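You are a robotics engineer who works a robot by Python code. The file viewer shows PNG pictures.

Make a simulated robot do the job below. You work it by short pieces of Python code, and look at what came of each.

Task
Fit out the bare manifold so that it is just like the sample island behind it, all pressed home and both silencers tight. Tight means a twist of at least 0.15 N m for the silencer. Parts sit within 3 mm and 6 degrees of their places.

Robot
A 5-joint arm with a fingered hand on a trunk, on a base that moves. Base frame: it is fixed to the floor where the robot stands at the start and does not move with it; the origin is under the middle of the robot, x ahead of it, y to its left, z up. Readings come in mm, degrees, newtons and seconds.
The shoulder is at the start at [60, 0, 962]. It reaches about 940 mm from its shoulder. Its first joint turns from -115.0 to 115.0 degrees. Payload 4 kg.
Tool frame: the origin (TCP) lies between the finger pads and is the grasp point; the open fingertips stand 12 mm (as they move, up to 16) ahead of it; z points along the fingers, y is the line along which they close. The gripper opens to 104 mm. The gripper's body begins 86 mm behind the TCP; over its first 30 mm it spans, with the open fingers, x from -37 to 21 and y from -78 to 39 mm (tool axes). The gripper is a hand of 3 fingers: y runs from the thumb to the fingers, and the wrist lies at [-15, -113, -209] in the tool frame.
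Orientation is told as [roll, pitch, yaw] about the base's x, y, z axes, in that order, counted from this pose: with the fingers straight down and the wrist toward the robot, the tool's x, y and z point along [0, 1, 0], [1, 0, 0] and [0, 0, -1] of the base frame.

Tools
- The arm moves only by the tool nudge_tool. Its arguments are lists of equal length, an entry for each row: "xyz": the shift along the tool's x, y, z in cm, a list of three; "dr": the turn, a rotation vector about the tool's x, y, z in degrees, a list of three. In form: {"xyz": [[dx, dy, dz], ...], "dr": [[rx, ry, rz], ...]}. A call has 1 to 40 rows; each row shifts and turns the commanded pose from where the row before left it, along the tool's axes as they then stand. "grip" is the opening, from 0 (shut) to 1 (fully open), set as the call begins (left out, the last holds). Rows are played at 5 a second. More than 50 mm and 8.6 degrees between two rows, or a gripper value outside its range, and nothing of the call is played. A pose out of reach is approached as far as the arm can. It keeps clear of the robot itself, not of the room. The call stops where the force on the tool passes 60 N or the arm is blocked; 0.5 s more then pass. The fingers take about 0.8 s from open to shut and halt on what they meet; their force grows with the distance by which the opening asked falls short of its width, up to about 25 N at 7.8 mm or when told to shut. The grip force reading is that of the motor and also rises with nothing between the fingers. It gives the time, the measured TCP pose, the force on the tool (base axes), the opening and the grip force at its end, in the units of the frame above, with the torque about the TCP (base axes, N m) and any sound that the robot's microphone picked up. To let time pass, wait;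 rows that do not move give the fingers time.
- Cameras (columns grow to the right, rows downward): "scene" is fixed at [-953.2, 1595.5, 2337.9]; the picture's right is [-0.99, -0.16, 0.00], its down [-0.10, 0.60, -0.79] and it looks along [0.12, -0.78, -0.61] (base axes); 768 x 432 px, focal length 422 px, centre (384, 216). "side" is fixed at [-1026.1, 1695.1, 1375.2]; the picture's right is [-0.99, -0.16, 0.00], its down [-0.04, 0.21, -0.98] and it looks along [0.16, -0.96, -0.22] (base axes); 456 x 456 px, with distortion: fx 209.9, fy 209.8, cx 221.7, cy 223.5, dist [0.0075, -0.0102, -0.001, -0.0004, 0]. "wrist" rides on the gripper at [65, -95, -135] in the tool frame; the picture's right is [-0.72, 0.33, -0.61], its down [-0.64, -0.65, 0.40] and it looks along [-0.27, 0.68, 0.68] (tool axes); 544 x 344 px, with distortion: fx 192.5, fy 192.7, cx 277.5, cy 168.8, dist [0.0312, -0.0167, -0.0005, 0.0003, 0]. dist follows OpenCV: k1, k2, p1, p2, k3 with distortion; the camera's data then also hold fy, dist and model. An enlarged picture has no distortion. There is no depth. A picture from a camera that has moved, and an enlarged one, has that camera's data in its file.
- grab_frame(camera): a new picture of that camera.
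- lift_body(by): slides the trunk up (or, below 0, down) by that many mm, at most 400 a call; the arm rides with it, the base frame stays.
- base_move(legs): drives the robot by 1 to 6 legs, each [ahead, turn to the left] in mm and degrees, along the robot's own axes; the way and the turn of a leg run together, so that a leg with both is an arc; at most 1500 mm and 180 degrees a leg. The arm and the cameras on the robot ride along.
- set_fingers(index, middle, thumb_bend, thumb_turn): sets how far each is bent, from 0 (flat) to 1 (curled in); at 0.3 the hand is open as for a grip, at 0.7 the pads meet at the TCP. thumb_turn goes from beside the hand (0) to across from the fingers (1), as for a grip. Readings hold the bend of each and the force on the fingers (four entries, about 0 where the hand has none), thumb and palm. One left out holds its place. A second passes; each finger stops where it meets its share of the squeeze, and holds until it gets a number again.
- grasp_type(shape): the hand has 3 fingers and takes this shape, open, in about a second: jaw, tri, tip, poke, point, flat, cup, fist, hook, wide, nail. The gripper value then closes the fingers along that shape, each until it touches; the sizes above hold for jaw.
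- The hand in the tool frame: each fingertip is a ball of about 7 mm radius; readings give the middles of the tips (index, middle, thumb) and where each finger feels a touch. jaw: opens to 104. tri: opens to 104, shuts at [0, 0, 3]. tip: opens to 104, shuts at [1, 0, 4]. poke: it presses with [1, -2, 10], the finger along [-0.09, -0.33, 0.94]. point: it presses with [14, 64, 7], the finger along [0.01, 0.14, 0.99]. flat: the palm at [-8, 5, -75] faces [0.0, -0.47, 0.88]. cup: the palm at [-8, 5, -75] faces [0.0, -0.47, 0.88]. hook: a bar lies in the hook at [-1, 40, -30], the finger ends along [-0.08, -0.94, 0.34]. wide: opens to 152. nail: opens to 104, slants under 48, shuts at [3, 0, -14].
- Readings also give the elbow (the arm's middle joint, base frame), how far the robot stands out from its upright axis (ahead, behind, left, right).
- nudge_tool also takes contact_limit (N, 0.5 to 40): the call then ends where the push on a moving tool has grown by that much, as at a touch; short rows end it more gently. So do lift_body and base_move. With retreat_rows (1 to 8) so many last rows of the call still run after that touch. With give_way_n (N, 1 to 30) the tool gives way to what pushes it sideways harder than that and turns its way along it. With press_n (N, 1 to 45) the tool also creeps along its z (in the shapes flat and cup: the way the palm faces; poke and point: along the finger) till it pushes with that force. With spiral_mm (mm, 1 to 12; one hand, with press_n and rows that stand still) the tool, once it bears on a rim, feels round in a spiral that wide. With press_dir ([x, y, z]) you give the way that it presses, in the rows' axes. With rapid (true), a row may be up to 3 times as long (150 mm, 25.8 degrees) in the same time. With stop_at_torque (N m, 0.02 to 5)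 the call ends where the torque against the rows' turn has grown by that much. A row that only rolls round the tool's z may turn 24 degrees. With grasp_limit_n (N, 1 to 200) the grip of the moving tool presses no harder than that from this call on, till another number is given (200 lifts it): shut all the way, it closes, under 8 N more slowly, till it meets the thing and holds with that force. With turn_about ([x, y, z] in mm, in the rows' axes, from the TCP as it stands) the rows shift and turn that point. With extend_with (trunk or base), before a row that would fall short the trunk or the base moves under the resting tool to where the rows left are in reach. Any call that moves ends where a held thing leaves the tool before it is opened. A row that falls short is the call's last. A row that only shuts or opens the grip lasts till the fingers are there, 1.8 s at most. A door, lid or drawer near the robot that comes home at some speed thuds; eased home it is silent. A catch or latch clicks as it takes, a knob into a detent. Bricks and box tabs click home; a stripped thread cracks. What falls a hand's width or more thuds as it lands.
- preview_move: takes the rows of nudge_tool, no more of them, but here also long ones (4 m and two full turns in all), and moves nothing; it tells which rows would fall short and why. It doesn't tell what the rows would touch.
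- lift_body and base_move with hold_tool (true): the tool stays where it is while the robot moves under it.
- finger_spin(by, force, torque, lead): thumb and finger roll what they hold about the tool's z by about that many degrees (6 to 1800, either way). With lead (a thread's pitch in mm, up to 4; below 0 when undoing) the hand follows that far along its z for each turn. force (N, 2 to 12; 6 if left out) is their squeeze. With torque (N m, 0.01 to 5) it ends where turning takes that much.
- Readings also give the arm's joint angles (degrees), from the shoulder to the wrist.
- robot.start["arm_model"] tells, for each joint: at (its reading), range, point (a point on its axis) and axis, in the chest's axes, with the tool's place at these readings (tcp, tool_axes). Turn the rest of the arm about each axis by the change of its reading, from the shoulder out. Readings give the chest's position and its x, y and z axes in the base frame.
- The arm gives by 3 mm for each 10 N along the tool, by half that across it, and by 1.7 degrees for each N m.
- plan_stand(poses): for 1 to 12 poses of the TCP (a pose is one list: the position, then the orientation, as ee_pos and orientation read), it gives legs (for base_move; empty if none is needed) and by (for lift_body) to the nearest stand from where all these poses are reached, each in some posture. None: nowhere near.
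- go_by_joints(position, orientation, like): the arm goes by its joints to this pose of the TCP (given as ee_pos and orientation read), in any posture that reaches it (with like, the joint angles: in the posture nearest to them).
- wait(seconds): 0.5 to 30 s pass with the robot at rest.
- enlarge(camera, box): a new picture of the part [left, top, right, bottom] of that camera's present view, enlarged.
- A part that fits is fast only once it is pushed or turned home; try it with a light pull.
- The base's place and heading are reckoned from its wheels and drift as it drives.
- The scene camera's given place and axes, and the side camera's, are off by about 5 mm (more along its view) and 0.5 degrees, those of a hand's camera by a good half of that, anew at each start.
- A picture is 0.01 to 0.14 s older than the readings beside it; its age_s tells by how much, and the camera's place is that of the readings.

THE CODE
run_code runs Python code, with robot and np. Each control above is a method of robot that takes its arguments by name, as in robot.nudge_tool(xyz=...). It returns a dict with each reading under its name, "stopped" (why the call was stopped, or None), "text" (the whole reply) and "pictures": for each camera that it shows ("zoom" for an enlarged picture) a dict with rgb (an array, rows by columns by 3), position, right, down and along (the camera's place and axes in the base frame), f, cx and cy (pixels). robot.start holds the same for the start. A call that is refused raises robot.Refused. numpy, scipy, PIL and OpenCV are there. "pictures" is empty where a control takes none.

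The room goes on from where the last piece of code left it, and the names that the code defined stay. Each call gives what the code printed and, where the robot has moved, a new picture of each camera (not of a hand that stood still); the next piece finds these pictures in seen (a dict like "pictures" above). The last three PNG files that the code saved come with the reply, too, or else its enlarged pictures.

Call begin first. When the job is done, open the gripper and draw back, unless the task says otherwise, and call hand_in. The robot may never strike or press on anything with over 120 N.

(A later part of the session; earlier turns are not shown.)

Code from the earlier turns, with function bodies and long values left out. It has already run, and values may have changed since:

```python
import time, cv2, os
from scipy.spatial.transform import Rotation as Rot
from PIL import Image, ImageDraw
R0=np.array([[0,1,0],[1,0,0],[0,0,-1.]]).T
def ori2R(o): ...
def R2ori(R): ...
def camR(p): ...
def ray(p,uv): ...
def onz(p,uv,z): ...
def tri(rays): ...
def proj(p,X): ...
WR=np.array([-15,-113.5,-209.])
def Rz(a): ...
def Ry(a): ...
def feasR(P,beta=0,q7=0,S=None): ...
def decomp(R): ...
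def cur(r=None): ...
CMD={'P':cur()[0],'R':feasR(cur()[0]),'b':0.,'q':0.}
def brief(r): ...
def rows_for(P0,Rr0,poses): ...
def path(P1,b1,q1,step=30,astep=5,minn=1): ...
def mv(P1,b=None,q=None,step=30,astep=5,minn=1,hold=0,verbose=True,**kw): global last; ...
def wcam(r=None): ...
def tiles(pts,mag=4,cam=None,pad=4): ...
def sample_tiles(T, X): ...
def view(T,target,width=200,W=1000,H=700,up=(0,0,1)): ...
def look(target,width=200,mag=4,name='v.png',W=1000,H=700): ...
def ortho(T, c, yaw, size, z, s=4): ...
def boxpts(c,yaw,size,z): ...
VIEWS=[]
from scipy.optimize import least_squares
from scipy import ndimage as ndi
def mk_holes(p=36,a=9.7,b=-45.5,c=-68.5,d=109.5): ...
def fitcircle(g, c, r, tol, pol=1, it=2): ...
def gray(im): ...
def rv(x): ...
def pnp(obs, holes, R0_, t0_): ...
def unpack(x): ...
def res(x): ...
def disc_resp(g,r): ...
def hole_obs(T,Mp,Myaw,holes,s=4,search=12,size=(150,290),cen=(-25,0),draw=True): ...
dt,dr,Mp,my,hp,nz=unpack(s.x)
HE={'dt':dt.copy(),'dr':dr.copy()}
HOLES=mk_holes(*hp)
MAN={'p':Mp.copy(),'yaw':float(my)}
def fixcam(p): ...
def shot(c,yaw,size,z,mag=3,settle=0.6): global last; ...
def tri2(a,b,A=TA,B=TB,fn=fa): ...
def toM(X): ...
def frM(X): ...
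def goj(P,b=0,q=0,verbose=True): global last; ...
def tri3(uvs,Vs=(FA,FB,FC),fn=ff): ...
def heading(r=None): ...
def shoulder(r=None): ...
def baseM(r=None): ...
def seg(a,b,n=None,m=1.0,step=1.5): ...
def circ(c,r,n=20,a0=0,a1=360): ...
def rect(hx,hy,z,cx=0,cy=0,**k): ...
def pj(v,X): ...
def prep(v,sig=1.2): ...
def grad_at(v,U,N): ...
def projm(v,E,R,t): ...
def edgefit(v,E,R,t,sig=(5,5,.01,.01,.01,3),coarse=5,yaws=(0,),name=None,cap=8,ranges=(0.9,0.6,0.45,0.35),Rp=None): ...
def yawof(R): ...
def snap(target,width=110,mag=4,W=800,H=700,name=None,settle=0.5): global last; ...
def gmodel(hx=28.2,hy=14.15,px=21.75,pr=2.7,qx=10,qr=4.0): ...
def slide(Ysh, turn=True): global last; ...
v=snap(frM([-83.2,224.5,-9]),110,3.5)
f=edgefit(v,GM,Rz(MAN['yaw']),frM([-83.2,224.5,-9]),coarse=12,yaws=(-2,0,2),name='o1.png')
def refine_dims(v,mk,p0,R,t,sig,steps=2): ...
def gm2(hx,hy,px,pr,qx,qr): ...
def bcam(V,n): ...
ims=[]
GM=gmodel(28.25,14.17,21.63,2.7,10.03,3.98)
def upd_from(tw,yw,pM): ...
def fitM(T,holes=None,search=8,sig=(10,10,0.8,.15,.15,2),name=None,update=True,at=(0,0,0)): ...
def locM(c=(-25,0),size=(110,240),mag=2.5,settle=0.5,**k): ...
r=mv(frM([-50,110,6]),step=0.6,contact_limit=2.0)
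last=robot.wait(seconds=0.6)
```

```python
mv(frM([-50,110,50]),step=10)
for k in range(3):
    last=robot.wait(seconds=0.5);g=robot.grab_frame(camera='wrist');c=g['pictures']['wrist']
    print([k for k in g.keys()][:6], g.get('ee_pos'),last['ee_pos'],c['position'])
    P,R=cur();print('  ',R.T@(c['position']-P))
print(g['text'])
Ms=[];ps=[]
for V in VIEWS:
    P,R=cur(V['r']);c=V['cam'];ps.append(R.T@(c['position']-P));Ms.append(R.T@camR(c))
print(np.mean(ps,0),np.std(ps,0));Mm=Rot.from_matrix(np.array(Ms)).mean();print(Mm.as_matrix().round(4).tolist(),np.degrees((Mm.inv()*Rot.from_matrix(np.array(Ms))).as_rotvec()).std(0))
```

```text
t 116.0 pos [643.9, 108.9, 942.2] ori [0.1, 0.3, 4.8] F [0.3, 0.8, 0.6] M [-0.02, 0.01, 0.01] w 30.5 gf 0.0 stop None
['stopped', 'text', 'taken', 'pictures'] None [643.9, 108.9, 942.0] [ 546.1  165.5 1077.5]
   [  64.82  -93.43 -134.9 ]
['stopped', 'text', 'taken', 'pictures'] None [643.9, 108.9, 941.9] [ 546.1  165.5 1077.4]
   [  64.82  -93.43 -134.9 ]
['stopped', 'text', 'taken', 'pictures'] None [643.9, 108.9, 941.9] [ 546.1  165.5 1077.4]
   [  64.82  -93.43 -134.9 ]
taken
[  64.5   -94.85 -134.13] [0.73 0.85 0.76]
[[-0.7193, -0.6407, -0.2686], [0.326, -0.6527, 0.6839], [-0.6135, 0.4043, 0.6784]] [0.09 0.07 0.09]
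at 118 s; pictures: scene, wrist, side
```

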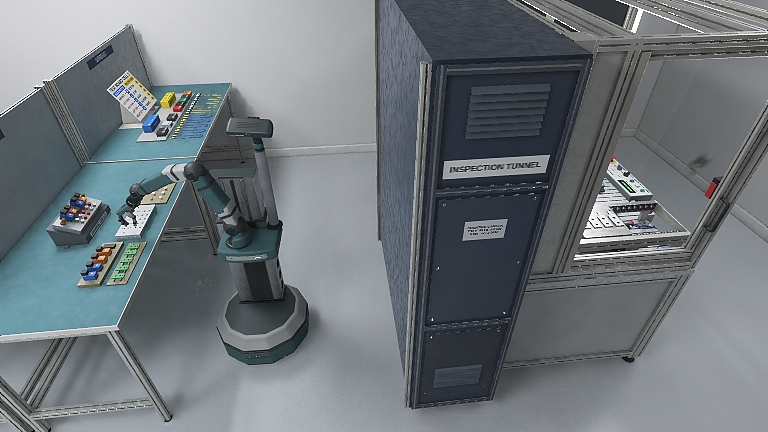

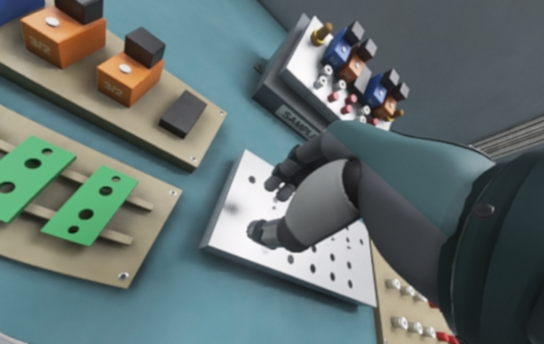

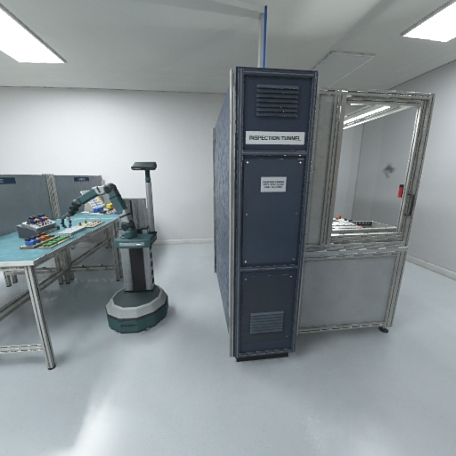

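```python
MNT_p=np.array([64.7,-94.85,-134.55]);MNT_R=Mm.as_matrix()
def toolpose(cam,r):
    Rt=camR(cam)@MNT_R.T;P2,R2=cur(r)
    R=Rot.from_matrix(np.array([Rt,R2])).mean().as_matrix()
    P=(np.array(cam['position'])-R@MNT_p+P2)/2
    return P,R
def fixcam2(p,tool):
    P,R=tool;q=dict(p);Rc=R@MNT_R;Rr=Rc@rv(HE['dr'])
    q['position']=P+R@MNT_p+Rc@HE['dt'];q['right'],q['down'],q['along']=Rr.T
    return q
def grab(pts_fn,mag,settle=0.5,pad=0):
    global last
    if settle: last=robot.wait(seconds=settle)
    cam=wcam();tool=toolpose(cam,last)
    T=[fixcam2(t,tool) for t in tiles(pts_fn(cam),mag,cam,pad=pad)]
    return T,tool
def shot(c,yaw,size,z,mag=3,settle=0.5):
    T,tool=grab(lambda cam:boxpts(c,yaw,size,z),mag,settle,pad=2)
    return dict(T=T,tool=tool,r=last,cmd=dict(CMD))
def snap(target,width=110,mag=4,W=800,H=700,name=None,settle=0.5):
    def pf(cam):
        o=cam['position'];a=np.array(target,float)-o;a/=np.linalg.norm(a)
        rt=np.cross(a,[0,0,1]);rt/=np.linalg.norm(rt);dn=np.cross(a,rt)
        return [np.array(target)+rt*i*width/2*.9+dn*j*width/2*H/W*.9 for i in(-1,0,1) for j in(-1,0,1)]
    T,tool=grab(pf,mag,settle)
    v=view(T,target,width,W,H); v['T']=T;v['r']=last;v['cmd']=dict(CMD);v['tool']=tool
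    if name: Image.fromarray(v['rgb']).save(name)
    return v
def mv(P1,b=None,q=None,step=30,astep=5,minn=1,hold=0,verbose=True,**kw):
    global last
    b=CMD['b'] if b is None else b; q=CMD['q'] if q is None else q
    ps=path(P1,b,q,step,astep,minn); ps=ps+[ps[-1]]*hold
    while ps:
        chunk,ps=ps[:40],ps[40:]
        x,d=rows_for(CMD['P'],CMD['R'],chunk);Pa=CMD['P']
        r=robot.nudge_tool(xyz=x,dr=d,**kw);last=r
        CMD.update(P=chunk[-1][0],R=chunk[-1][1])
        if r['stopped']:
            D=chunk[-1][0]-Pa;L=np.linalg.norm(D)
            if L>1e-6:
                tt=np.clip((cur()[0]-Pa)@D/L/L,0,1);k=int(np.clip(round(tt*len(chunk))-1,0,len(chunk)-1));CMD.update(P=Pa+tt*D,R=chunk[k][1])
            break
    CMD.update(b=b,q=q)
    if verbose: bm(r)
    return r
def bm(r=None):
    r=r or last
    o=np.array(r['orientation'])-[0,0,MAN['yaw']]
    print('t',r['clock'],'M',toM(r['ee_pos']).round(1),'ori',o.round(1),'F',(np.array(r.get('mean force',r['ft_force']))@Rz(MAN['yaw'])).round(1),'w',r['gripper_width'],'gf',r['grip_force'],'ff',r['finger forces'],('STOP '+r['stopped'][:130]) if r['stopped'] else '',extra(r))
KNOWN=set(robot.start)|{'mean force',"joints allow a turn about the tool's z of",'pictures','taken'}
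def extra(r): return {k:v for k,v in r.items() if k not in KNOWN} or ''
def rel(d,**k): return mv(CMD['P']+Rz(MAN['yaw'])@np.array(d,float),**k)
def grip(g,n=2,**k):
    global last
    last=robot.nudge_tool(xyz=[[0,0,0]]*n,dr=[[0,0,0]]*n,grip=g,**k);bm();return last
def intool(v,f):
    P,R=v['tool'];return R.T@(f['t']-P),(yawof(f['R'])-R2ori(R)[2])
mv(frM([-70,180,60]),grip=0.69)
print(baseM());slide(211)
goj(frM([-83.2,226,45]))
v=snap(frM([-83.2,224.5,-9]),100,3.5)
f=edgefit(v,GM,Rz(MAN['yaw']),frM([-83.2,224.5,-9]),coarse=8,yaws=(-1.5,0,1.5),sig=(5,5,1,.1,.1,3),name='o1.png');print(toM(f['t']),f['x'],f['inl'],f['rms'],intool(v,f))
print(last['fingertips'])
```

```text
t 118.7 M [-69.6 179.   62.6] ori [ 0.   0.2 -4.7] F [-0.1  0.8  0.8] w 72.1 gf 0.0 ff [0.0, 0.0, 0.0, 0.0, 0.0, 0.0]  
(array([-609.53,  148.5 ]), array([-607.41,  208.46]), np.float64(87.97855833004192))
slide -> (array([-609.75,  151.28]), array([-609.82,  211.28]), np.float64(90.05969686740013)) None
t 121.0 pos [579.6, 210.5, 936.1] ori [0.0, 0.1, 16.3] F [0.5, -0.2, 0.5] M [0.03, 0.02, 0.02] w 72.1 gf 0.1 stop None
   want [579.7  210.74 936.06] [ 0.   0.  16.4]
[-81.52 224.45  -8.48] [ 1.68 -0.05  0.52 -0.    0.01  0.05] 0.9325842696629213 0.07033535160910076 (array([-1.82,  1.22, 53.23]), np.float64(0.10291428382443613))
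[[6.1, 43.2, 4.5], [-11.2, 43.1, 3.8], [-0.5, -43.2, 3.4]]
at 122 s; pictures: scene, wrist, side, o1.png
```

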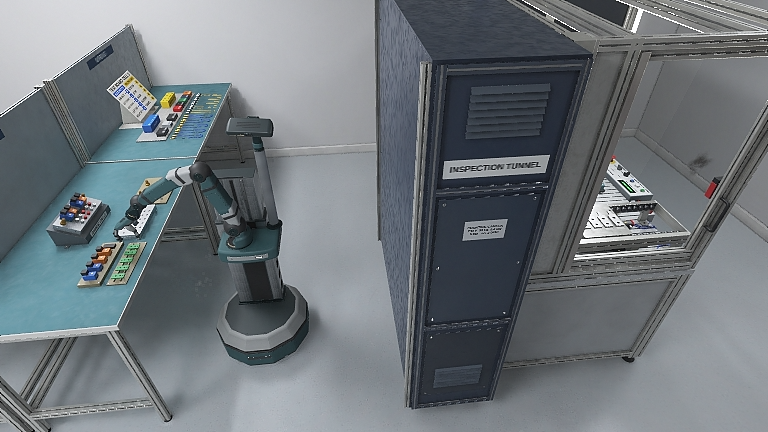

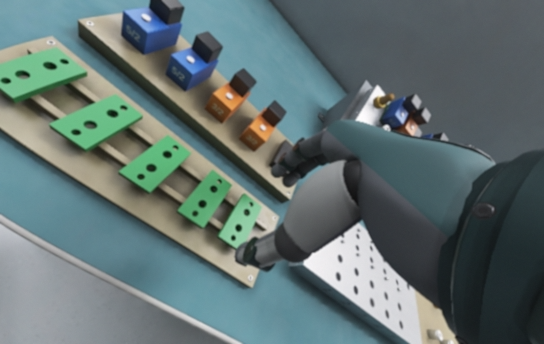

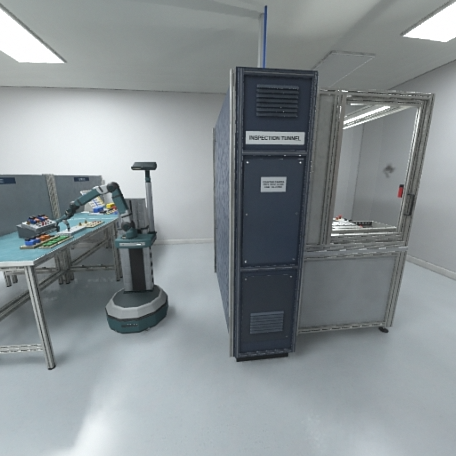

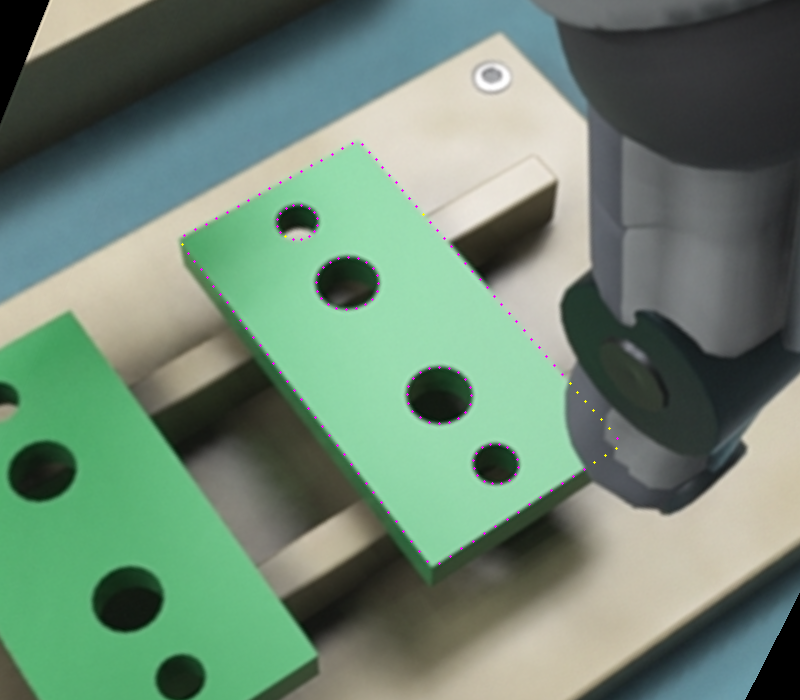

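```python
def goto_part(v,f,want,**k):
    P,R=v['tool'];d=f['t']-(P+R@np.array(want,float))
    return mv(v['cmd']['P']+d,**k)
def refit(v,E,f0,**k): return edgefit(v,E,f0['R'],f0['t'],**k)
goto_part(v,f,(-1.8,0,18),step=10)
v=snap(f['t'],100,3.5);f=refit(v,GM,f,coarse=3,sig=(5,5,1,.1,.1,3));print(f['inl'],f['rms'],intool(v,f))
goto_part(v,f,(-1.8,0,3.2),step=3,contact_limit=3)
v=snap(f['t'],110,3.5);f=refit(v,GM,f,coarse=3,sig=(5,5,1,.1,.1,3),name='o1.png');print(f['inl'],f['rms'],intool(v,f))
```

```text
t 122.7 M [-81.5 227.   10.5] ori [ 0.   0.1 -0.1] F [-0.2  0.1  0.2] w 72.1 gf 0.1 ff [0.1, 0.0, 0.0, 0.0, 0.0, 0.0]  
0.9101123595505618 0.06659648826106798 (array([-1.43,  0.07, 17.75]), np.float64(0.07281133530728212))
t 124.6 M [-82.3 225.6  -3.5] ori [ 0.   0.1 -0.1] F [-0.7  0.9  0.5] w 72.1 gf 0.1 ff [0.0, 0.1, 0.1, 0.0, 0.0, 0.0]  
0.8595505617977528 0.06054799167997329 (array([-1.85, -0.4 ,  3.46]), np.float64(0.01848378204716994))
at 125 s; pictures: scene, wrist, side, o1.png
```

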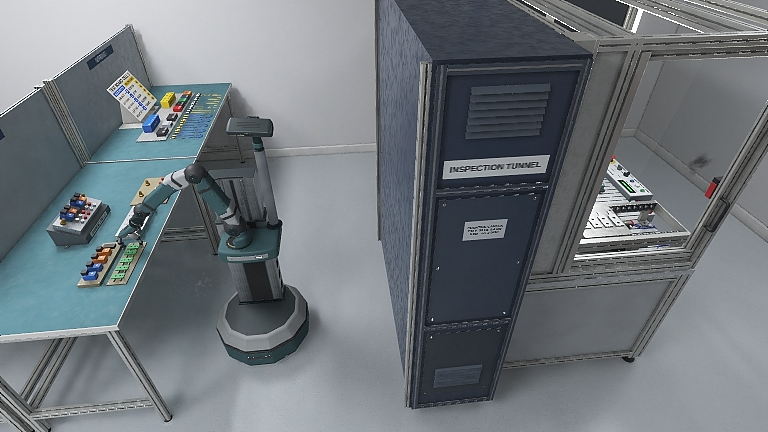

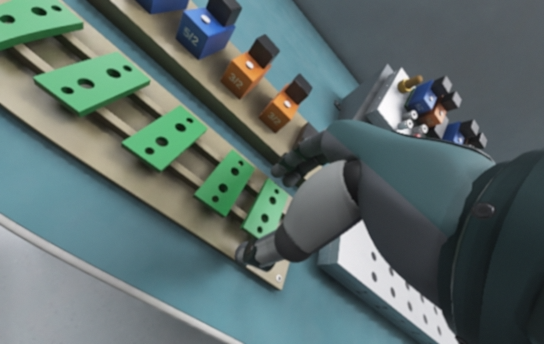

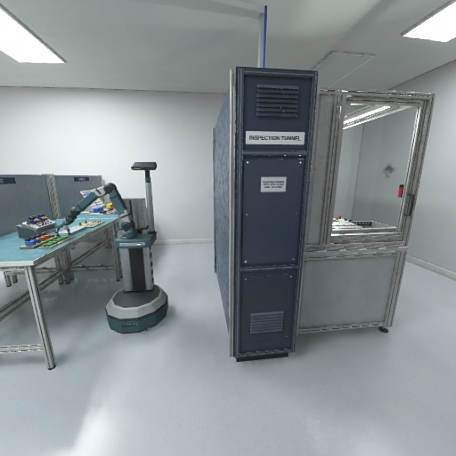

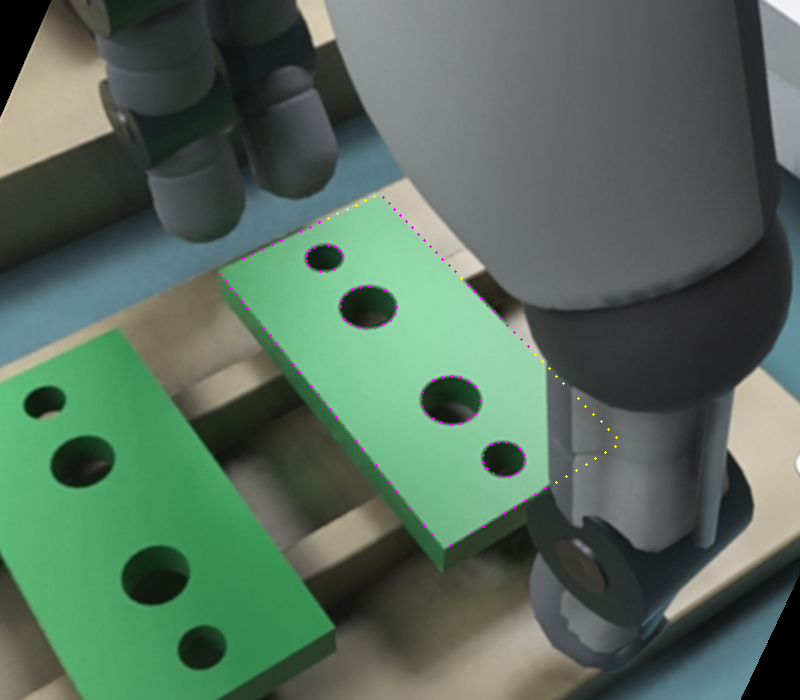

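```python
def draw_tips(v,im=None,r=7):
    im=v['rgb'].copy() if im is None else im;P,R=v['tool'];v['_R']=camR(v)
    for t in v['r']['fingertips']:
        X=P+R@np.array(t);u=pj(v,X[None])[0];rr=v['f']*r/np.linalg.norm(X-v['position'])
        cv2.circle(im,(int(u[0]*8),int(u[1]*8)),int(rr*8),(255,128,0),1,cv2.LINE_AA,3)
    return im
Image.fromarray(draw_tips(v)).save('o1.png')
grip(0.6);grip(0.0,n=8,grasp_limit_n=6);print(last['fingertips'])
v=snap(f['t'],110,3.5);f=refit(v,GM,f,coarse=3,sig=(5,5,1,2,2,3),name=True);print(f['inl'],f['rms'],intool(v,f),f['x'])
Image.fromarray(draw_tips(v,v['ov'])).save('o2.png')
```

```text
t 126.2 M [-82.3 225.6  -3.4] ori [ 0.   0.1 -0.1] F [ 0.1 -0.1 -0. ] w 62.0 gf 0.1 ff [0.1, 0.1, 0.0, 0.0, 0.0, 0.1]  
t 128.6 M [-82.3 225.6  -3.4] ori [ 0.   0.1 -0.1] F [ 0.1 -0.1 -0.2] w 51.6 gf 6.2 ff [3.4, 2.1, 0.0, 0.1, 5.6, 0.0]  {'touch': [[6.2, 26.5, 4.0], [-10.7, 26.5, 4.0], [0.2, -29.4, 3.2]]}
[[6.3, 31.4, 4.6], [-11.4, 32.0, 4.0], [-0.3, -34.8, 3.0]]
0.7921348314606742 0.07832376497368498 (array([-1.79, -0.08,  3.27]), np.float64(-0.7862385592891865)) [ 0.32  0.06  0.19  0.59 -0.29 -0.8 ]
at 129 s; pictures: scene, wrist, side, o1.png, o2.png
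```

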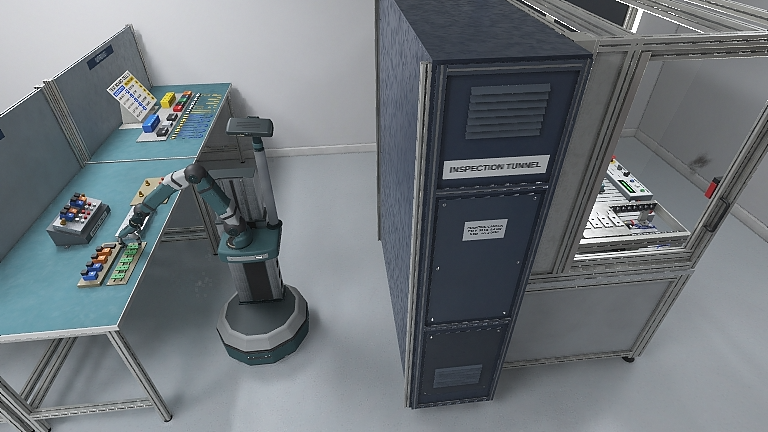

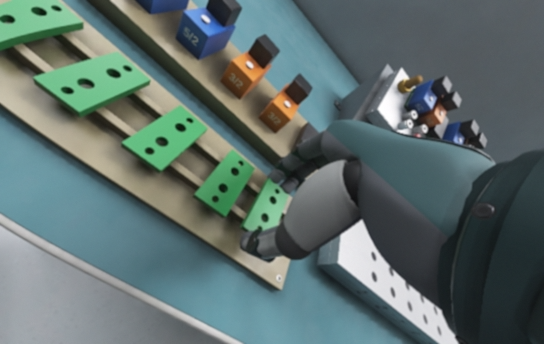

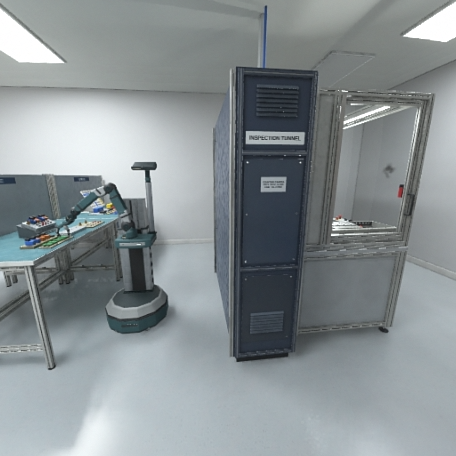

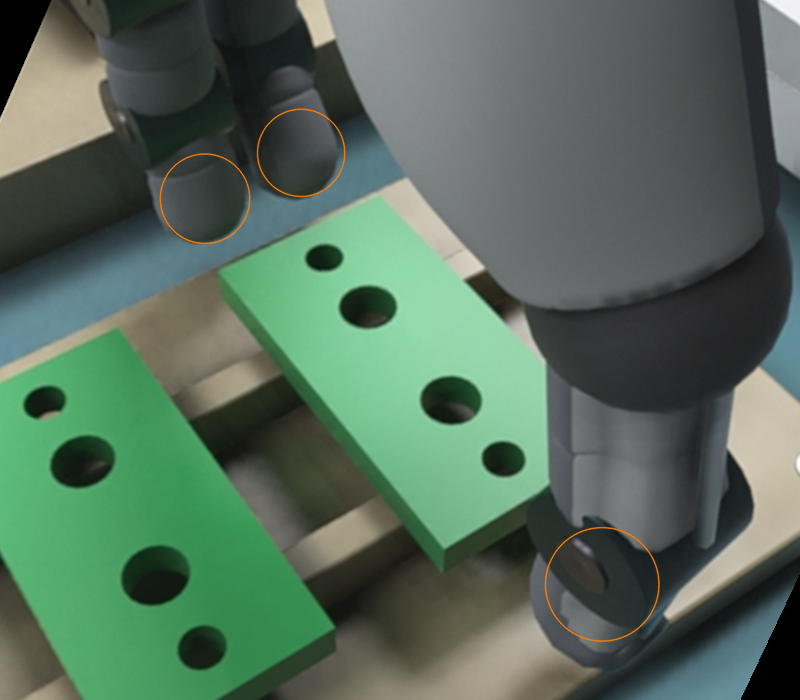

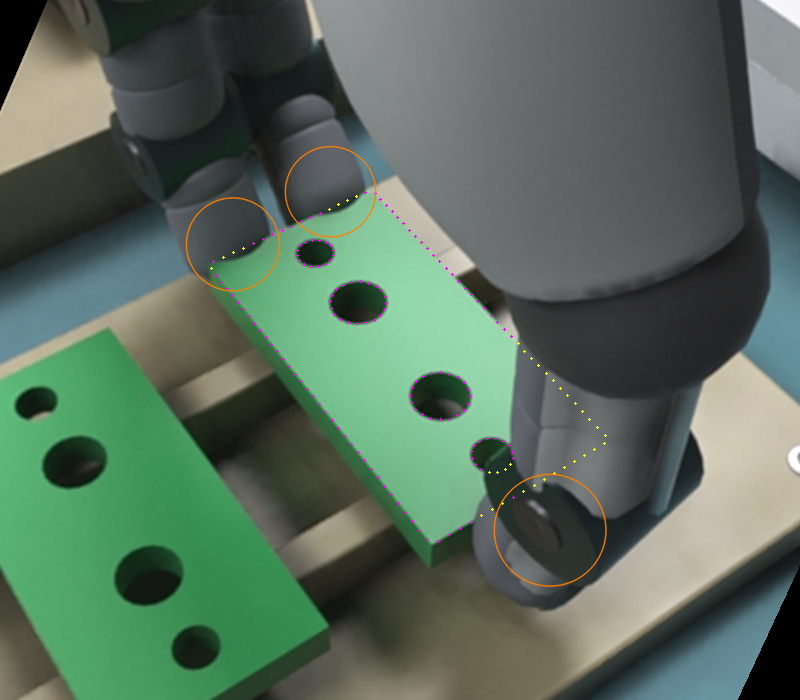

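```python
def inhand(v,f):
    P,R=v['tool'];return dict(t=R.T@(f['t']-P),R=R.T@f['R'])
def held_pose(tool,H):
    P,R=tool;return R@H['R'],P+R@H['t']
def relang(R): return Rot.from_matrix(Rz(MAN['yaw']).T@R).as_euler('xyz',degrees=True)
def meas_held(E,H,width=100,mag=3.5,name='o1.png',coarse=2,sig=(3,3,3,4,4,4),v=None,off=(0,0,0)):
    if v is None: v=snap(held_pose(cur(),H)[1]+np.array(off),width,mag)
    R,t=held_pose(v['tool'],H);f=edgefit(v,E,R,t,coarse=coarse,sig=sig,name=name)
    H2=inhand(v,f);print('held t',H2['t'],'ang',relang(f['R']),'inl %.2f rms %.2f'%(f['inl'],f['rms']),'sd',f['sd'])
    return v,f,H2
H=inhand(v,f)
rel([0,0,12],step=3);rel([0,0,45],step=12)
v,f,H=meas_held(GM,H)
STY=[HOLES[4*i,1] for i in range(5)];print(STY)
def shoulder_for(XY,H):
    # shoulder Y that makes the held part square to the manifold at XY
    dyaw=yawof(R0@H['R']);Rt=Rz(-dyaw)@R0;P=np.array([XY[0],XY[1],0])-Rt@H['t'];W=P+Rt@WR
    return W[1]-(W[0]-baseM()[1][0])*np.tan(np.radians(-dyaw))
ys=shoulder_for((0,STY[0]),H);print(ys)
slide(ys)
goj(frM([0,STY[0]+1.8,50]))
m=locM(name='o2.png',c=(-25,40),size=(110,160),at=(0,STY[0],0));print(baseM())
```

```text
t 130.3 M [-82.  227.5   8.7] ori [ 0.   0.1 -0.1] F [-0.  -0.1  0.3] w 51.2 gf 5.7 ff [3.5, 2.6, 0.0, 0.0, 6.0, 0.0]  {'touch': [[5.3, 27.0, 4.1], [-10.3, 26.9, 4.4], [-0.3, -28.9, 2.8]]}
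t 131.5 M [-82.7 226.4  52.8] ori [0.  0.1 0.1] F [ 0.1  0.3 -0.2] w 51.2 gf 6.2 ff [3.5, 2.5, 0.1, 0.0, 6.0, 0.1]  {'touch': [[5.3, 26.7, 4.1], [-10.6, 26.7, 3.2], [-0.6, -29.4, 3.7]]}
held t [-1.98 -0.19  3.31] ang [-0.3  -0.14 -0.07] inl 0.78 rms 0.09 sd [0.6  0.41 0.9  0.78 0.47 0.2 ]
[np.float64(73.81134135786961), np.float64(36.905670678934804), np.float64(0.0), np.float64(-36.905670678934804), np.float64(-73.81134135786961)]
59.272279537357
slide -> (array([-610.29,   -0.05]), array([-610.49,   59.95]), np.float64(90.19032088988686)) None
t 134.9 pos [702.3, 91.3, 940.3] ori [0.1, 0.1, 16.6] F [-0.1, 0.0, -0.7] M [0.0, 0.01, 0.01] w 50.9 gf 5.1 stop None
   want [702.05  90.03 941.06] [ 0.   0.  16.5]
locM n 14 x [-0.46  1.16 -0.24  0.    0.07  0.06] rms 0.34
(array([-609.8 ,   -0.87]), array([-609.94,   59.13]), np.float64(90.1311134045493))
at 135 s; pictures: scene, wrist, side, o1.png, o2.png
```

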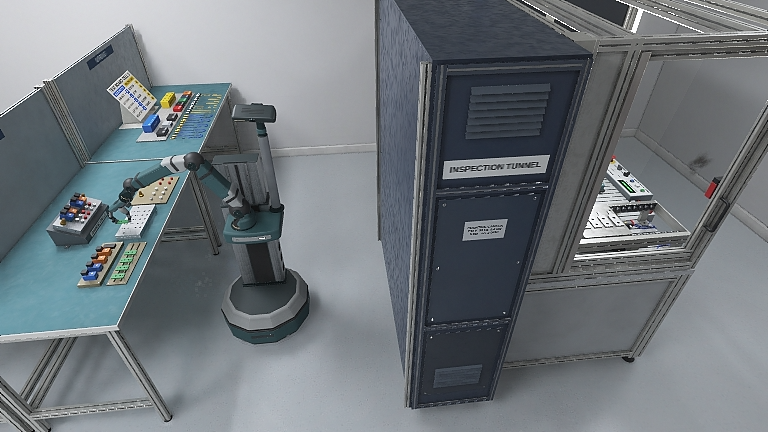

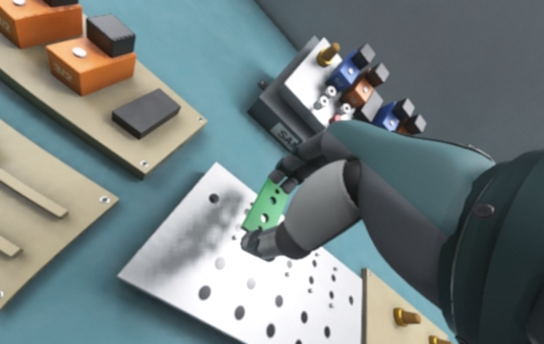

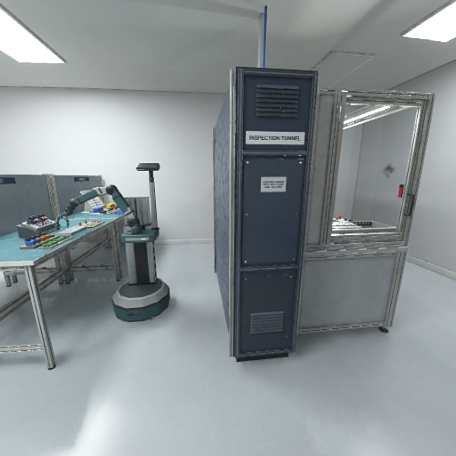

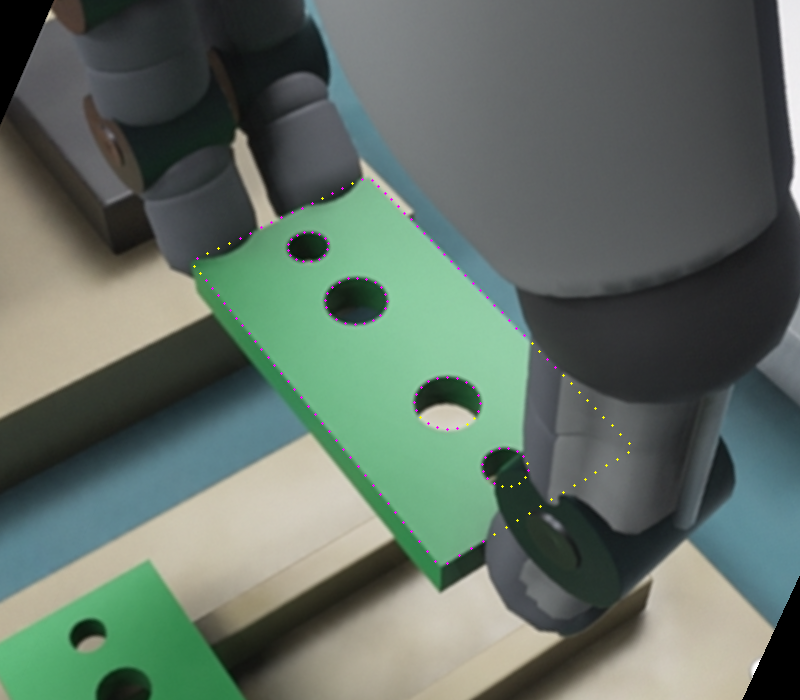

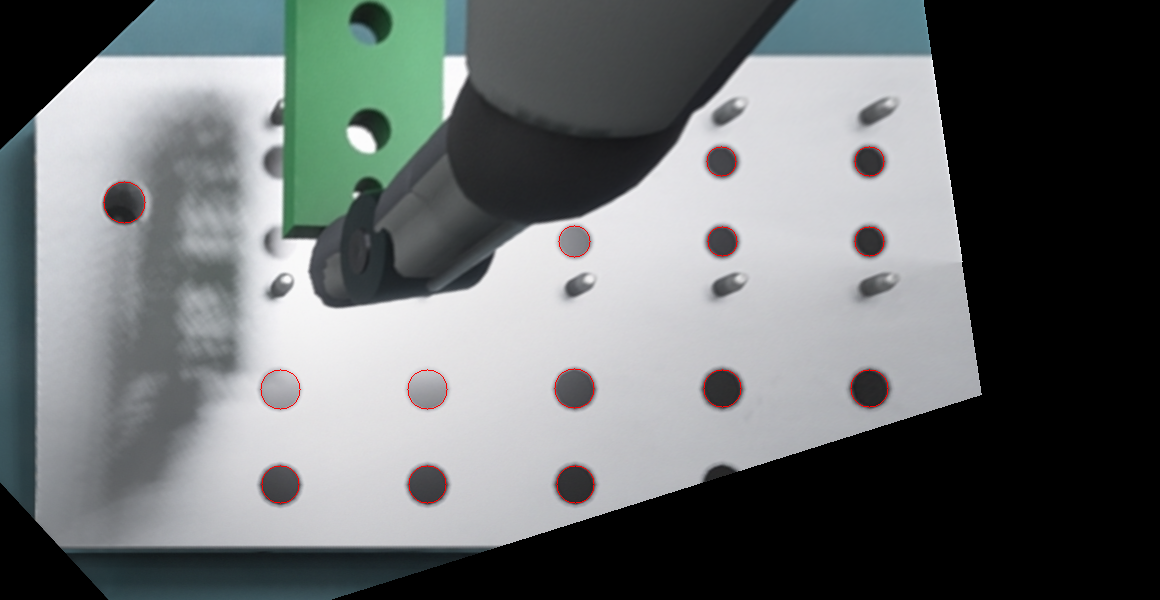

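```python
def both(E,H,at,c=None,size=(110,150),mag=3,name='o1.png',sig=(1.5,1.5,0.6,2,2,2),width=100,off=(0,0,0),holes=None,coarse=1.5):
    c=(-30,at[1]-10) if c is None else c
    tp=held_pose(cur(),H)[1]
    T,tool=grab(lambda cam:boxpts(frM([c[0],c[1],0]),MAN['yaw'],size,MAN['p'][2])+boxpts(tp,MAN['yaw'],(60,40),tp[2]),mag)
    m=fitM(T,holes=holes,at=(at[0],at[1],0),search=5)
    v=view(T,held_pose(tool,H)[1]+np.array(off),width,800,700);v.update(T=T,tool=tool,r=last,cmd=dict(CMD))
    R,t=held_pose(tool,H);f=edgefit(v,E,R,t,coarse=coarse,sig=sig,name=name)
    pm=m['R'].T@(f['t']-m['t']);ang=Rot.from_matrix(m['R'].T@f['R']).as_euler('xyz',degrees=True)
    H2=inhand(v,f)
    print('part in M: err',pm-[at[0],at[1],0],'ang',ang,'| inl %.2f'%f['inl'],'H',H2['t'],'| man n',m['n'],'rms %.2f'%m['rms'],'tiles',len(T))
    return dict(v=v,f=f,m=m,pm=pm,ang=ang,H=H2,err=pm-[at[0],at[1],0])
P,R=m['V']['tool'];Rp,tp=held_pose(m['V']['tool'],H);e=m['R'].T@(tp-m['t'])-[0,STY[0],14]
rel(-e,step=10)
b=both(GM,H,(0,STY[0]))
rel(-(b['err']-[0,0,12]),hold=1)
b=both(GM,H,(0,STY[0]))
```

```text
t 136.7 M [ 0.5 75.9 18.4] ori [0.1 0.1 0.2] F [ 0.1 -0.1  0.9] w 51.3 gf 6.0 ff [3.2, 2.2, 0.0, 0.0, 5.6, 0.1]  {'touch': [[5.4, 27.0, 4.4], [-11.0, 27.1, 3.8], [-0.9, -28.6, 2.8]]}
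part in M: err [-0.59 -1.08 14.57] ang [2.64 0.09 0.27] | inl 0.77 H [-2.58 -0.04  3.45] | man n 7 rms 0.58 tiles 4
t 137.9 M [-1.1 76.3 14.9] ori [0.2 0.1 0.2] F [-1.  -1.3  0.3] w 51.3 gf 5.6 ff [3.4, 2.4, 0.0, 0.0, 5.7, 0.0]  {'touch': [[5.2, 26.9, 4.1], [-10.9, 27.1, 3.9], [-0.7, -29.2, 2.9]]}
part in M: err [ 0.39  0.47 11.8 ] ang [ 2.74  0.25 -0.03] | inl 0.77 H [-2.43  0.04  3.38] | man n 6 rms 0.52 tiles 4
at 138 s; pictures: scene, wrist, side, o1.png
```

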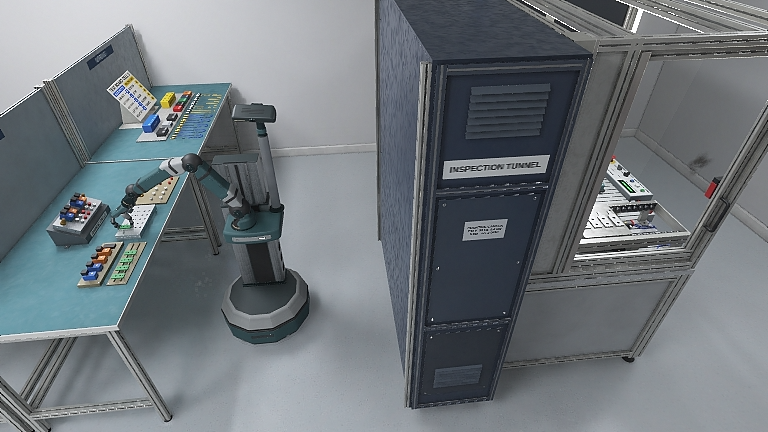

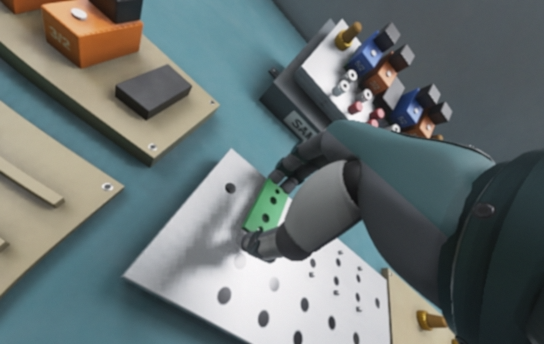

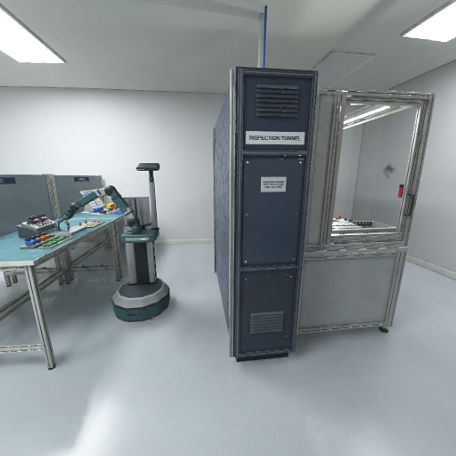

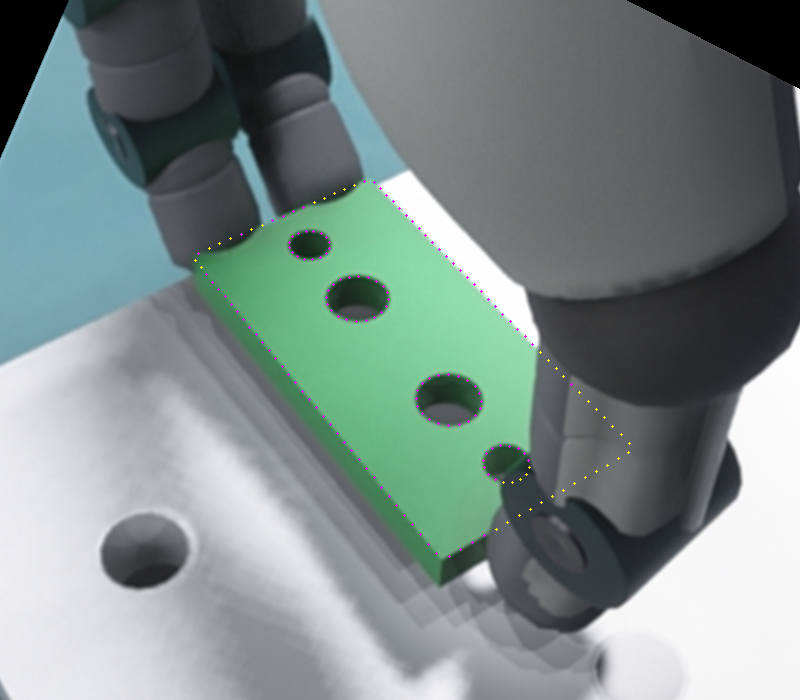

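```python
H=b['H']
rel([-b['err'][0]*.8,-b['err'][1]*.8,-1])
rel([0,0,-5],step=0.5,contact_limit=2.5)
b=both(GM,H,(0,STY[0]),sig=(1.5,1.5,1,3,3,2))
```

```text
t 138.7 M [-0.7 76.8 14.9] ori [0.2 0.1 0.1] F [-0.7  0.7 -0.2] w 51.3 gf 6.3 ff [3.5, 2.2, 0.0, 0.0, 5.6, 0.1]  {'touch': [[6.1, 27.7, 4.3], [-11.5, 26.2, 4.3], [0.0, -28.8, 2.9]]}
t 141.3 M [ 2.4 75.9 10.8] ori [0.1 0.1 0.1] F [ 0.6 -0.4  0.7] w 51.4 gf 5.9 ff [3.8, 2.9, 0.1, 0.0, 5.7, 0.0] STOP stopped in row 10: the force on the tool changed by as much as was asked; the commanded pose now lies on the row's line, as far al {'touch': [[7.2, 28.2, 4.8], [-11.0, 26.7, 4.2], [0.5, -28.8, 2.9]], 'stopped in row 10': "the force on the tool changed by as much as was asked; the commanded pose now lies on the row's line, as far along as the tool got"}
part in M: err [ 0.45 -0.12  8.06] ang [-0.23  0.4  -0.47] | inl 0.79 H [-1.74  0.24  3.1 ] | man n 6 rms 0.51 tiles 4
at 142 s; pictures: scene, wrist, side, o1.png
```

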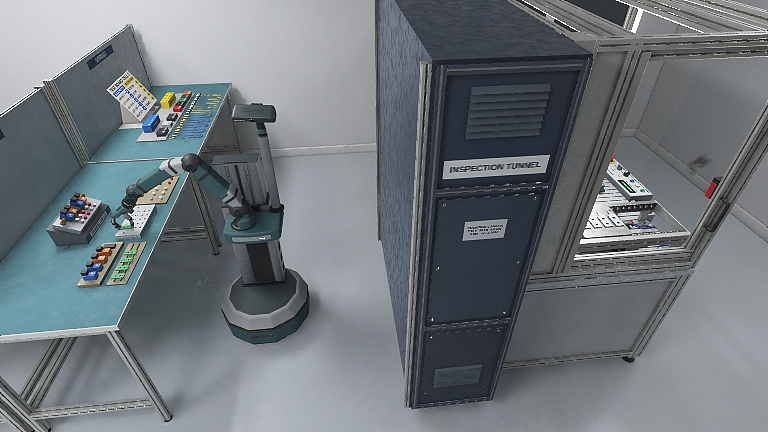

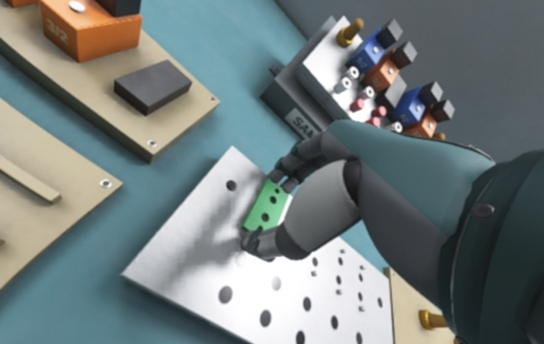

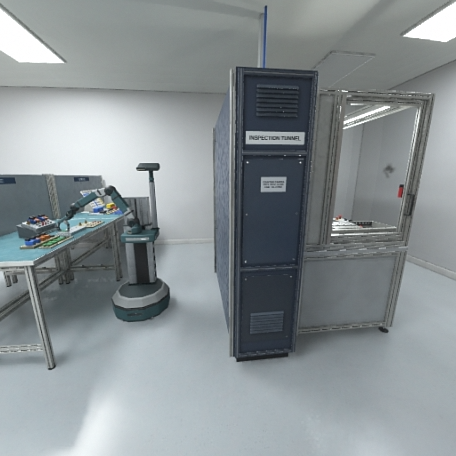

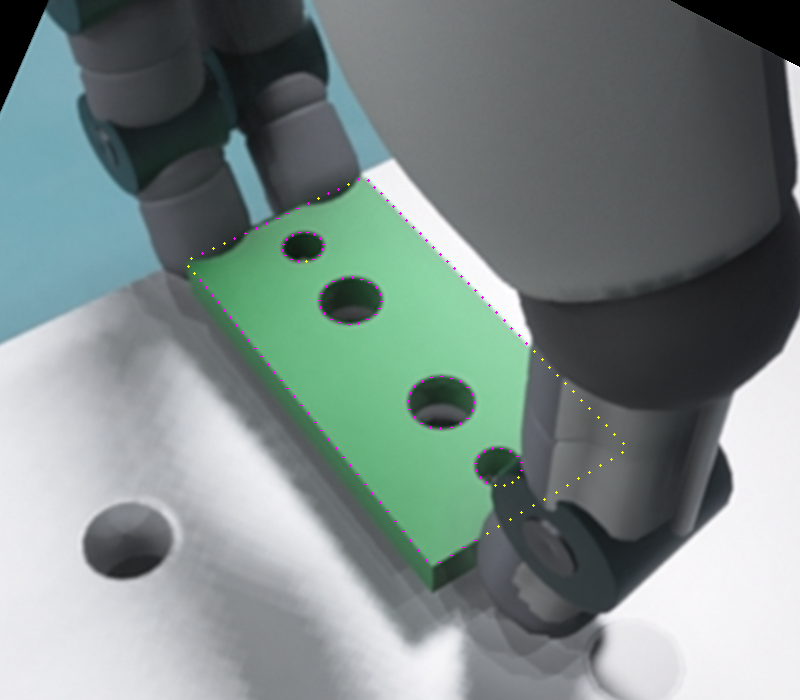

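```python
grip(0.62,n=4)
rel([0,0,25],step=6)
def check(E,at,name='o1.png',sig=(2,2,3,3,3,3),holes=None,coarse=2,width=100,c=None,size=(110,150),mag=3,off=(0,0,0)):
    c=(-30,at[1]-10) if c is None else c
    T,tool=grab(lambda cam:boxpts(frM([c[0],c[1],0]),MAN['yaw'],size,MAN['p'][2])+boxpts(frM(at),MAN['yaw'],(60,40),frM(at)[2]),mag)
    m=fitM(T,holes=holes,at=(at[0],at[1],0),search=5)
    t=m['R']@np.array(at,float)+m['t']
    v=view(T,t+np.array(off),width,800,700);v.update(T=T,tool=tool,r=last,cmd=dict(CMD))
    f=edgefit(v,E,m['R'],t,coarse=coarse,sig=sig,name=name)
    pm=m['R'].T@(f['t']-m['t']);ang=Rot.from_matrix(m['R'].T@f['R']).as_euler('xyz',degrees=True)
    print('placed: err',pm-at,'ang',ang,'| inl %.2f'%f['inl'],'sd',f['sd'][:3],'| man n',m['n'],'rms %.2f'%m['rms'])
    return dict(v=v,f=f,m=m,pm=pm,ang=ang,err=pm-at)
rel([0,-25,0])
c=check(GM,(0,STY[0],4))
```

```text
t 143.3 M [-1.6 75.4 10.9] ori [0.1 0.1 0.1] F [ 0.5 -0.1  0.6] w 64.5 gf 0.0 ff [0.1, 0.1, 0.0, 0.1, 0.0, 0.0]  
t 144.8 M [-0.7 76.5 35.9] ori [0.2 0.1 0.2] F [-0.2 -0.4  0.7] w 64.5 gf 0.1 ff [0.0, 0.1, 0.1, 0.0, 0.0, 0.0]  
t 145.5 M [-1.8 50.5 35.7] ori [ 0.   0.1 -2.1] F [-0.2 -0.1 -0.3] w 64.5 gf 0.0 ff [0.1, 0.0, 0.0, 0.0, 0.1, 0.0]  
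placed: err [ 0.82 -0.43 -0.34] ang [ 0.48 -0.17 -0.18] | inl 0.99 sd [0.26 0.13 0.5 ] | man n 8 rms 0.40
at 146 s; pictures: scene, wrist, side, o1.png
```

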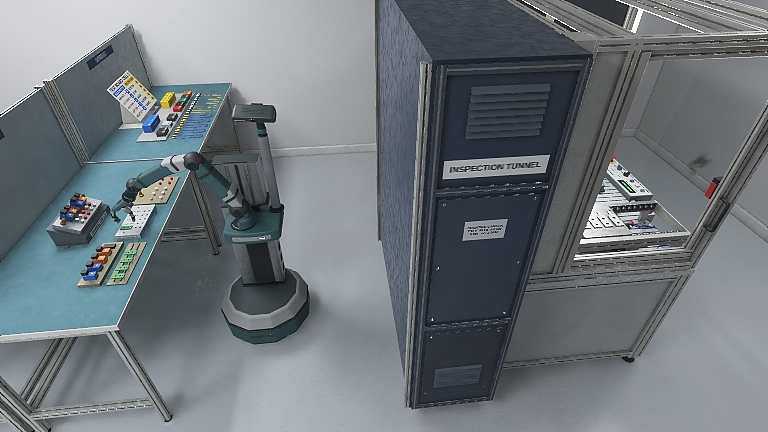

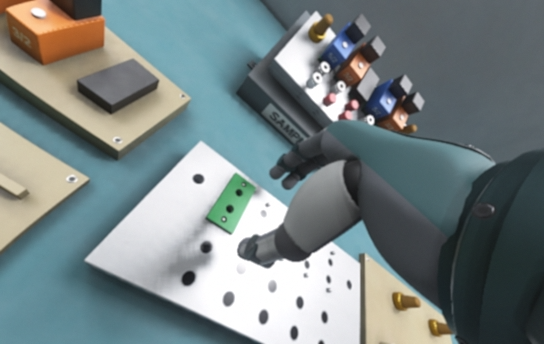

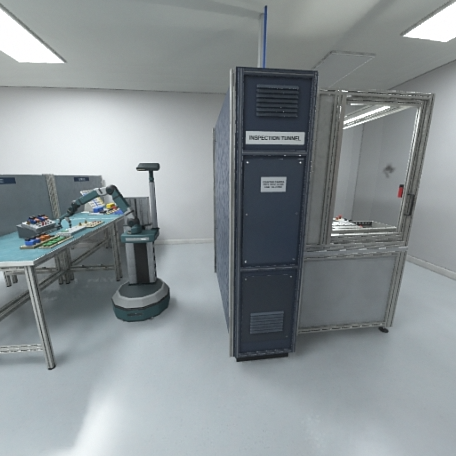

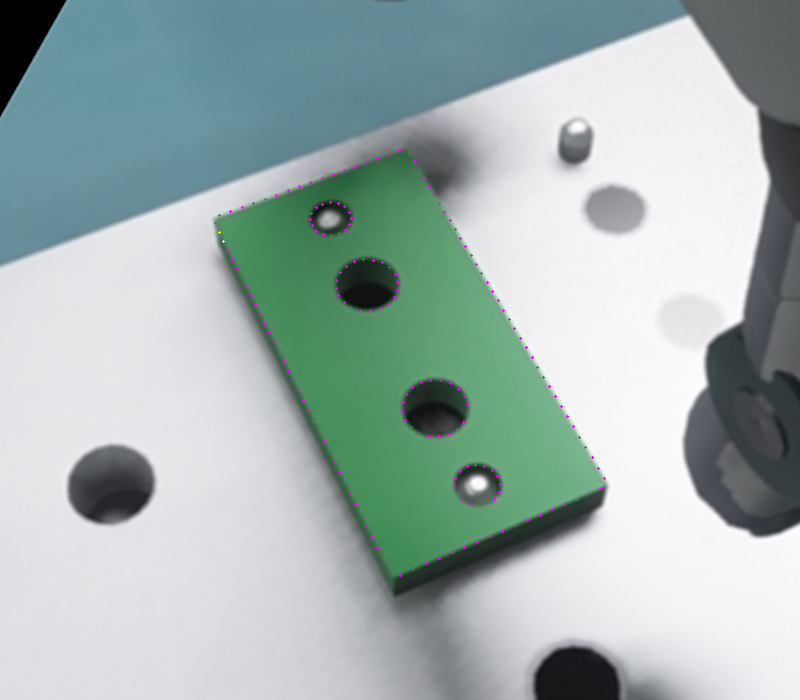

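```python
rel([0,0,10])
last=robot.grasp_type(shape='poke');print(last['fingertips'])
mv(frM([0+2,STY[0]-1,4+10+8]),step=15)
def pressdown(N,n=6,**k):
    global last
    last=robot.nudge_tool(xyz=[[0,0,0]]*n,dr=[[0,0,0]]*n,press_n=N,press_dir=(CMD['R'].T@[0,0,-1.]).tolist(),**k);bm()
    CMD['P']=np.array([CMD['P'][0],CMD['P'][1],last['ee_pos'][2]])
    return last
r=rel([0,0,-12],step=1,contact_limit=2.5);print(last['fingertips'])
r=pressdown(5);print(last['fingertips'])
r=pressdown(15);print(r['text'])
```

```text
t 146.5 M [-0.8 50.8 45.9] ori [ 0.   0.1 -2.2] F [0.3 0.6 0.2] w 64.5 gf 0.0 ff [0.0, 0.0, 0.0, 0.0, 0.0, 0.1]  
[[2.1, 5.0, 4.2], [-8.4, -2.8, -41.2], [12.3, 2.1, -37.9]]
t 149.2 M [ 1.2 73.4 23.3] ori [ 0.1  0.2 -0.1] F [1.3 0.1 0.5] w 0.0 gf 0.2 ff [0.0, 0.0, 0.0, 0.0, 0.0, 0.0]  
t 151.8 M [ 2.  72.2 14.2] ori [ 0.1  0.1 -0.1] F [-0.  -0.5  1.1] w 0.0 gf 0.0 ff [0.8, 0.0, 0.0, 0.0, 0.0, 0.0] STOP stopped in row 10: the force on the tool changed by as much as was asked; the commanded pose now lies on the row's line, as far al {'touch': [[5.4, 1.4, 9.7], None, None], 'stopped in row 10': "the force on the tool changed by as much as was asked; the commanded pose now lies on the row's line, as far along as the tool got"}
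[[2.3, -1.9, 2.2], [-9.0, -4.3, -47.3], [5.8, -3.1, -40.9]]
t 153.5 M [-0.1 73.5 16.6] ori [ 0.1  0.  -0.3] F [-0.3 -0.5  4.8] w 0.0 gf 0.0 ff [4.3, 0.0, 0.0, 0.1, 0.1, 0.0]  {'touch': [[5.0, 3.8, 11.1], None, None]}
[[2.1, 1.4, 3.4], [-9.0, -4.3, -47.3], [5.8, -3.1, -40.9]]
t 154.9 M [ 2.7 74.4 14.9] ori [ 0.2 -0.5 -0.4] F [ 0.1 -1.4 12.2] w 0.0 gf 0.0 ff [14.6, 0.0, 0.0, 0.0, 0.0, 0.0]  {'touch': [[4.7, 3.6, 9.6], None, None]}
clock: 154.9
ee_pos: [704.5, 90.7, 906.0]
orientation: [0.2, -0.5, 16.2]
ft_force: [-0.2, -0.2, 14.2]
mean force: [0.52, -1.31, 12.24]
moment: [0.07, -0.04, -0.01]
gripper_width: 0.0
grip_force: 0.0
shape: poke
bend: [0.71, 0.93, 1.0, 1.0]
finger forces: [14.6, 0.0, 0.0, 0.0, 0.0, 0.0]
fingertips: [[1.7, -0.7, 2.7], [-9.0, -4.3, -47.3], [5.8, -3.1, -40.9]]
touch: [[4.7, 3.6, 9.6], -, -]
joint angles: [90.1, 23.9, 0.0, 95.8, 0.0, 22.9, 0.2]
elbow: [287.3, -50.2, 1257.8]
joints allow a turn about the tool's z of: [0.0, 0.0]
trunk travel left (down, up): [-475.0, 515.0]
robot x, y, heading: [134.6, -152.9, 106.4]
stands out: [286.0, 286.0, 326.0, 654.0]
chest position: [137.7, -156.2, 963.2]
chest axes: [[-0.2862, 0.9582, 0.0003], [-0.9582, -0.2862, -0.0013], [-0.0012, -0.0007, 1.0]]
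at 155 s; pictures: scene, wrist, side
```

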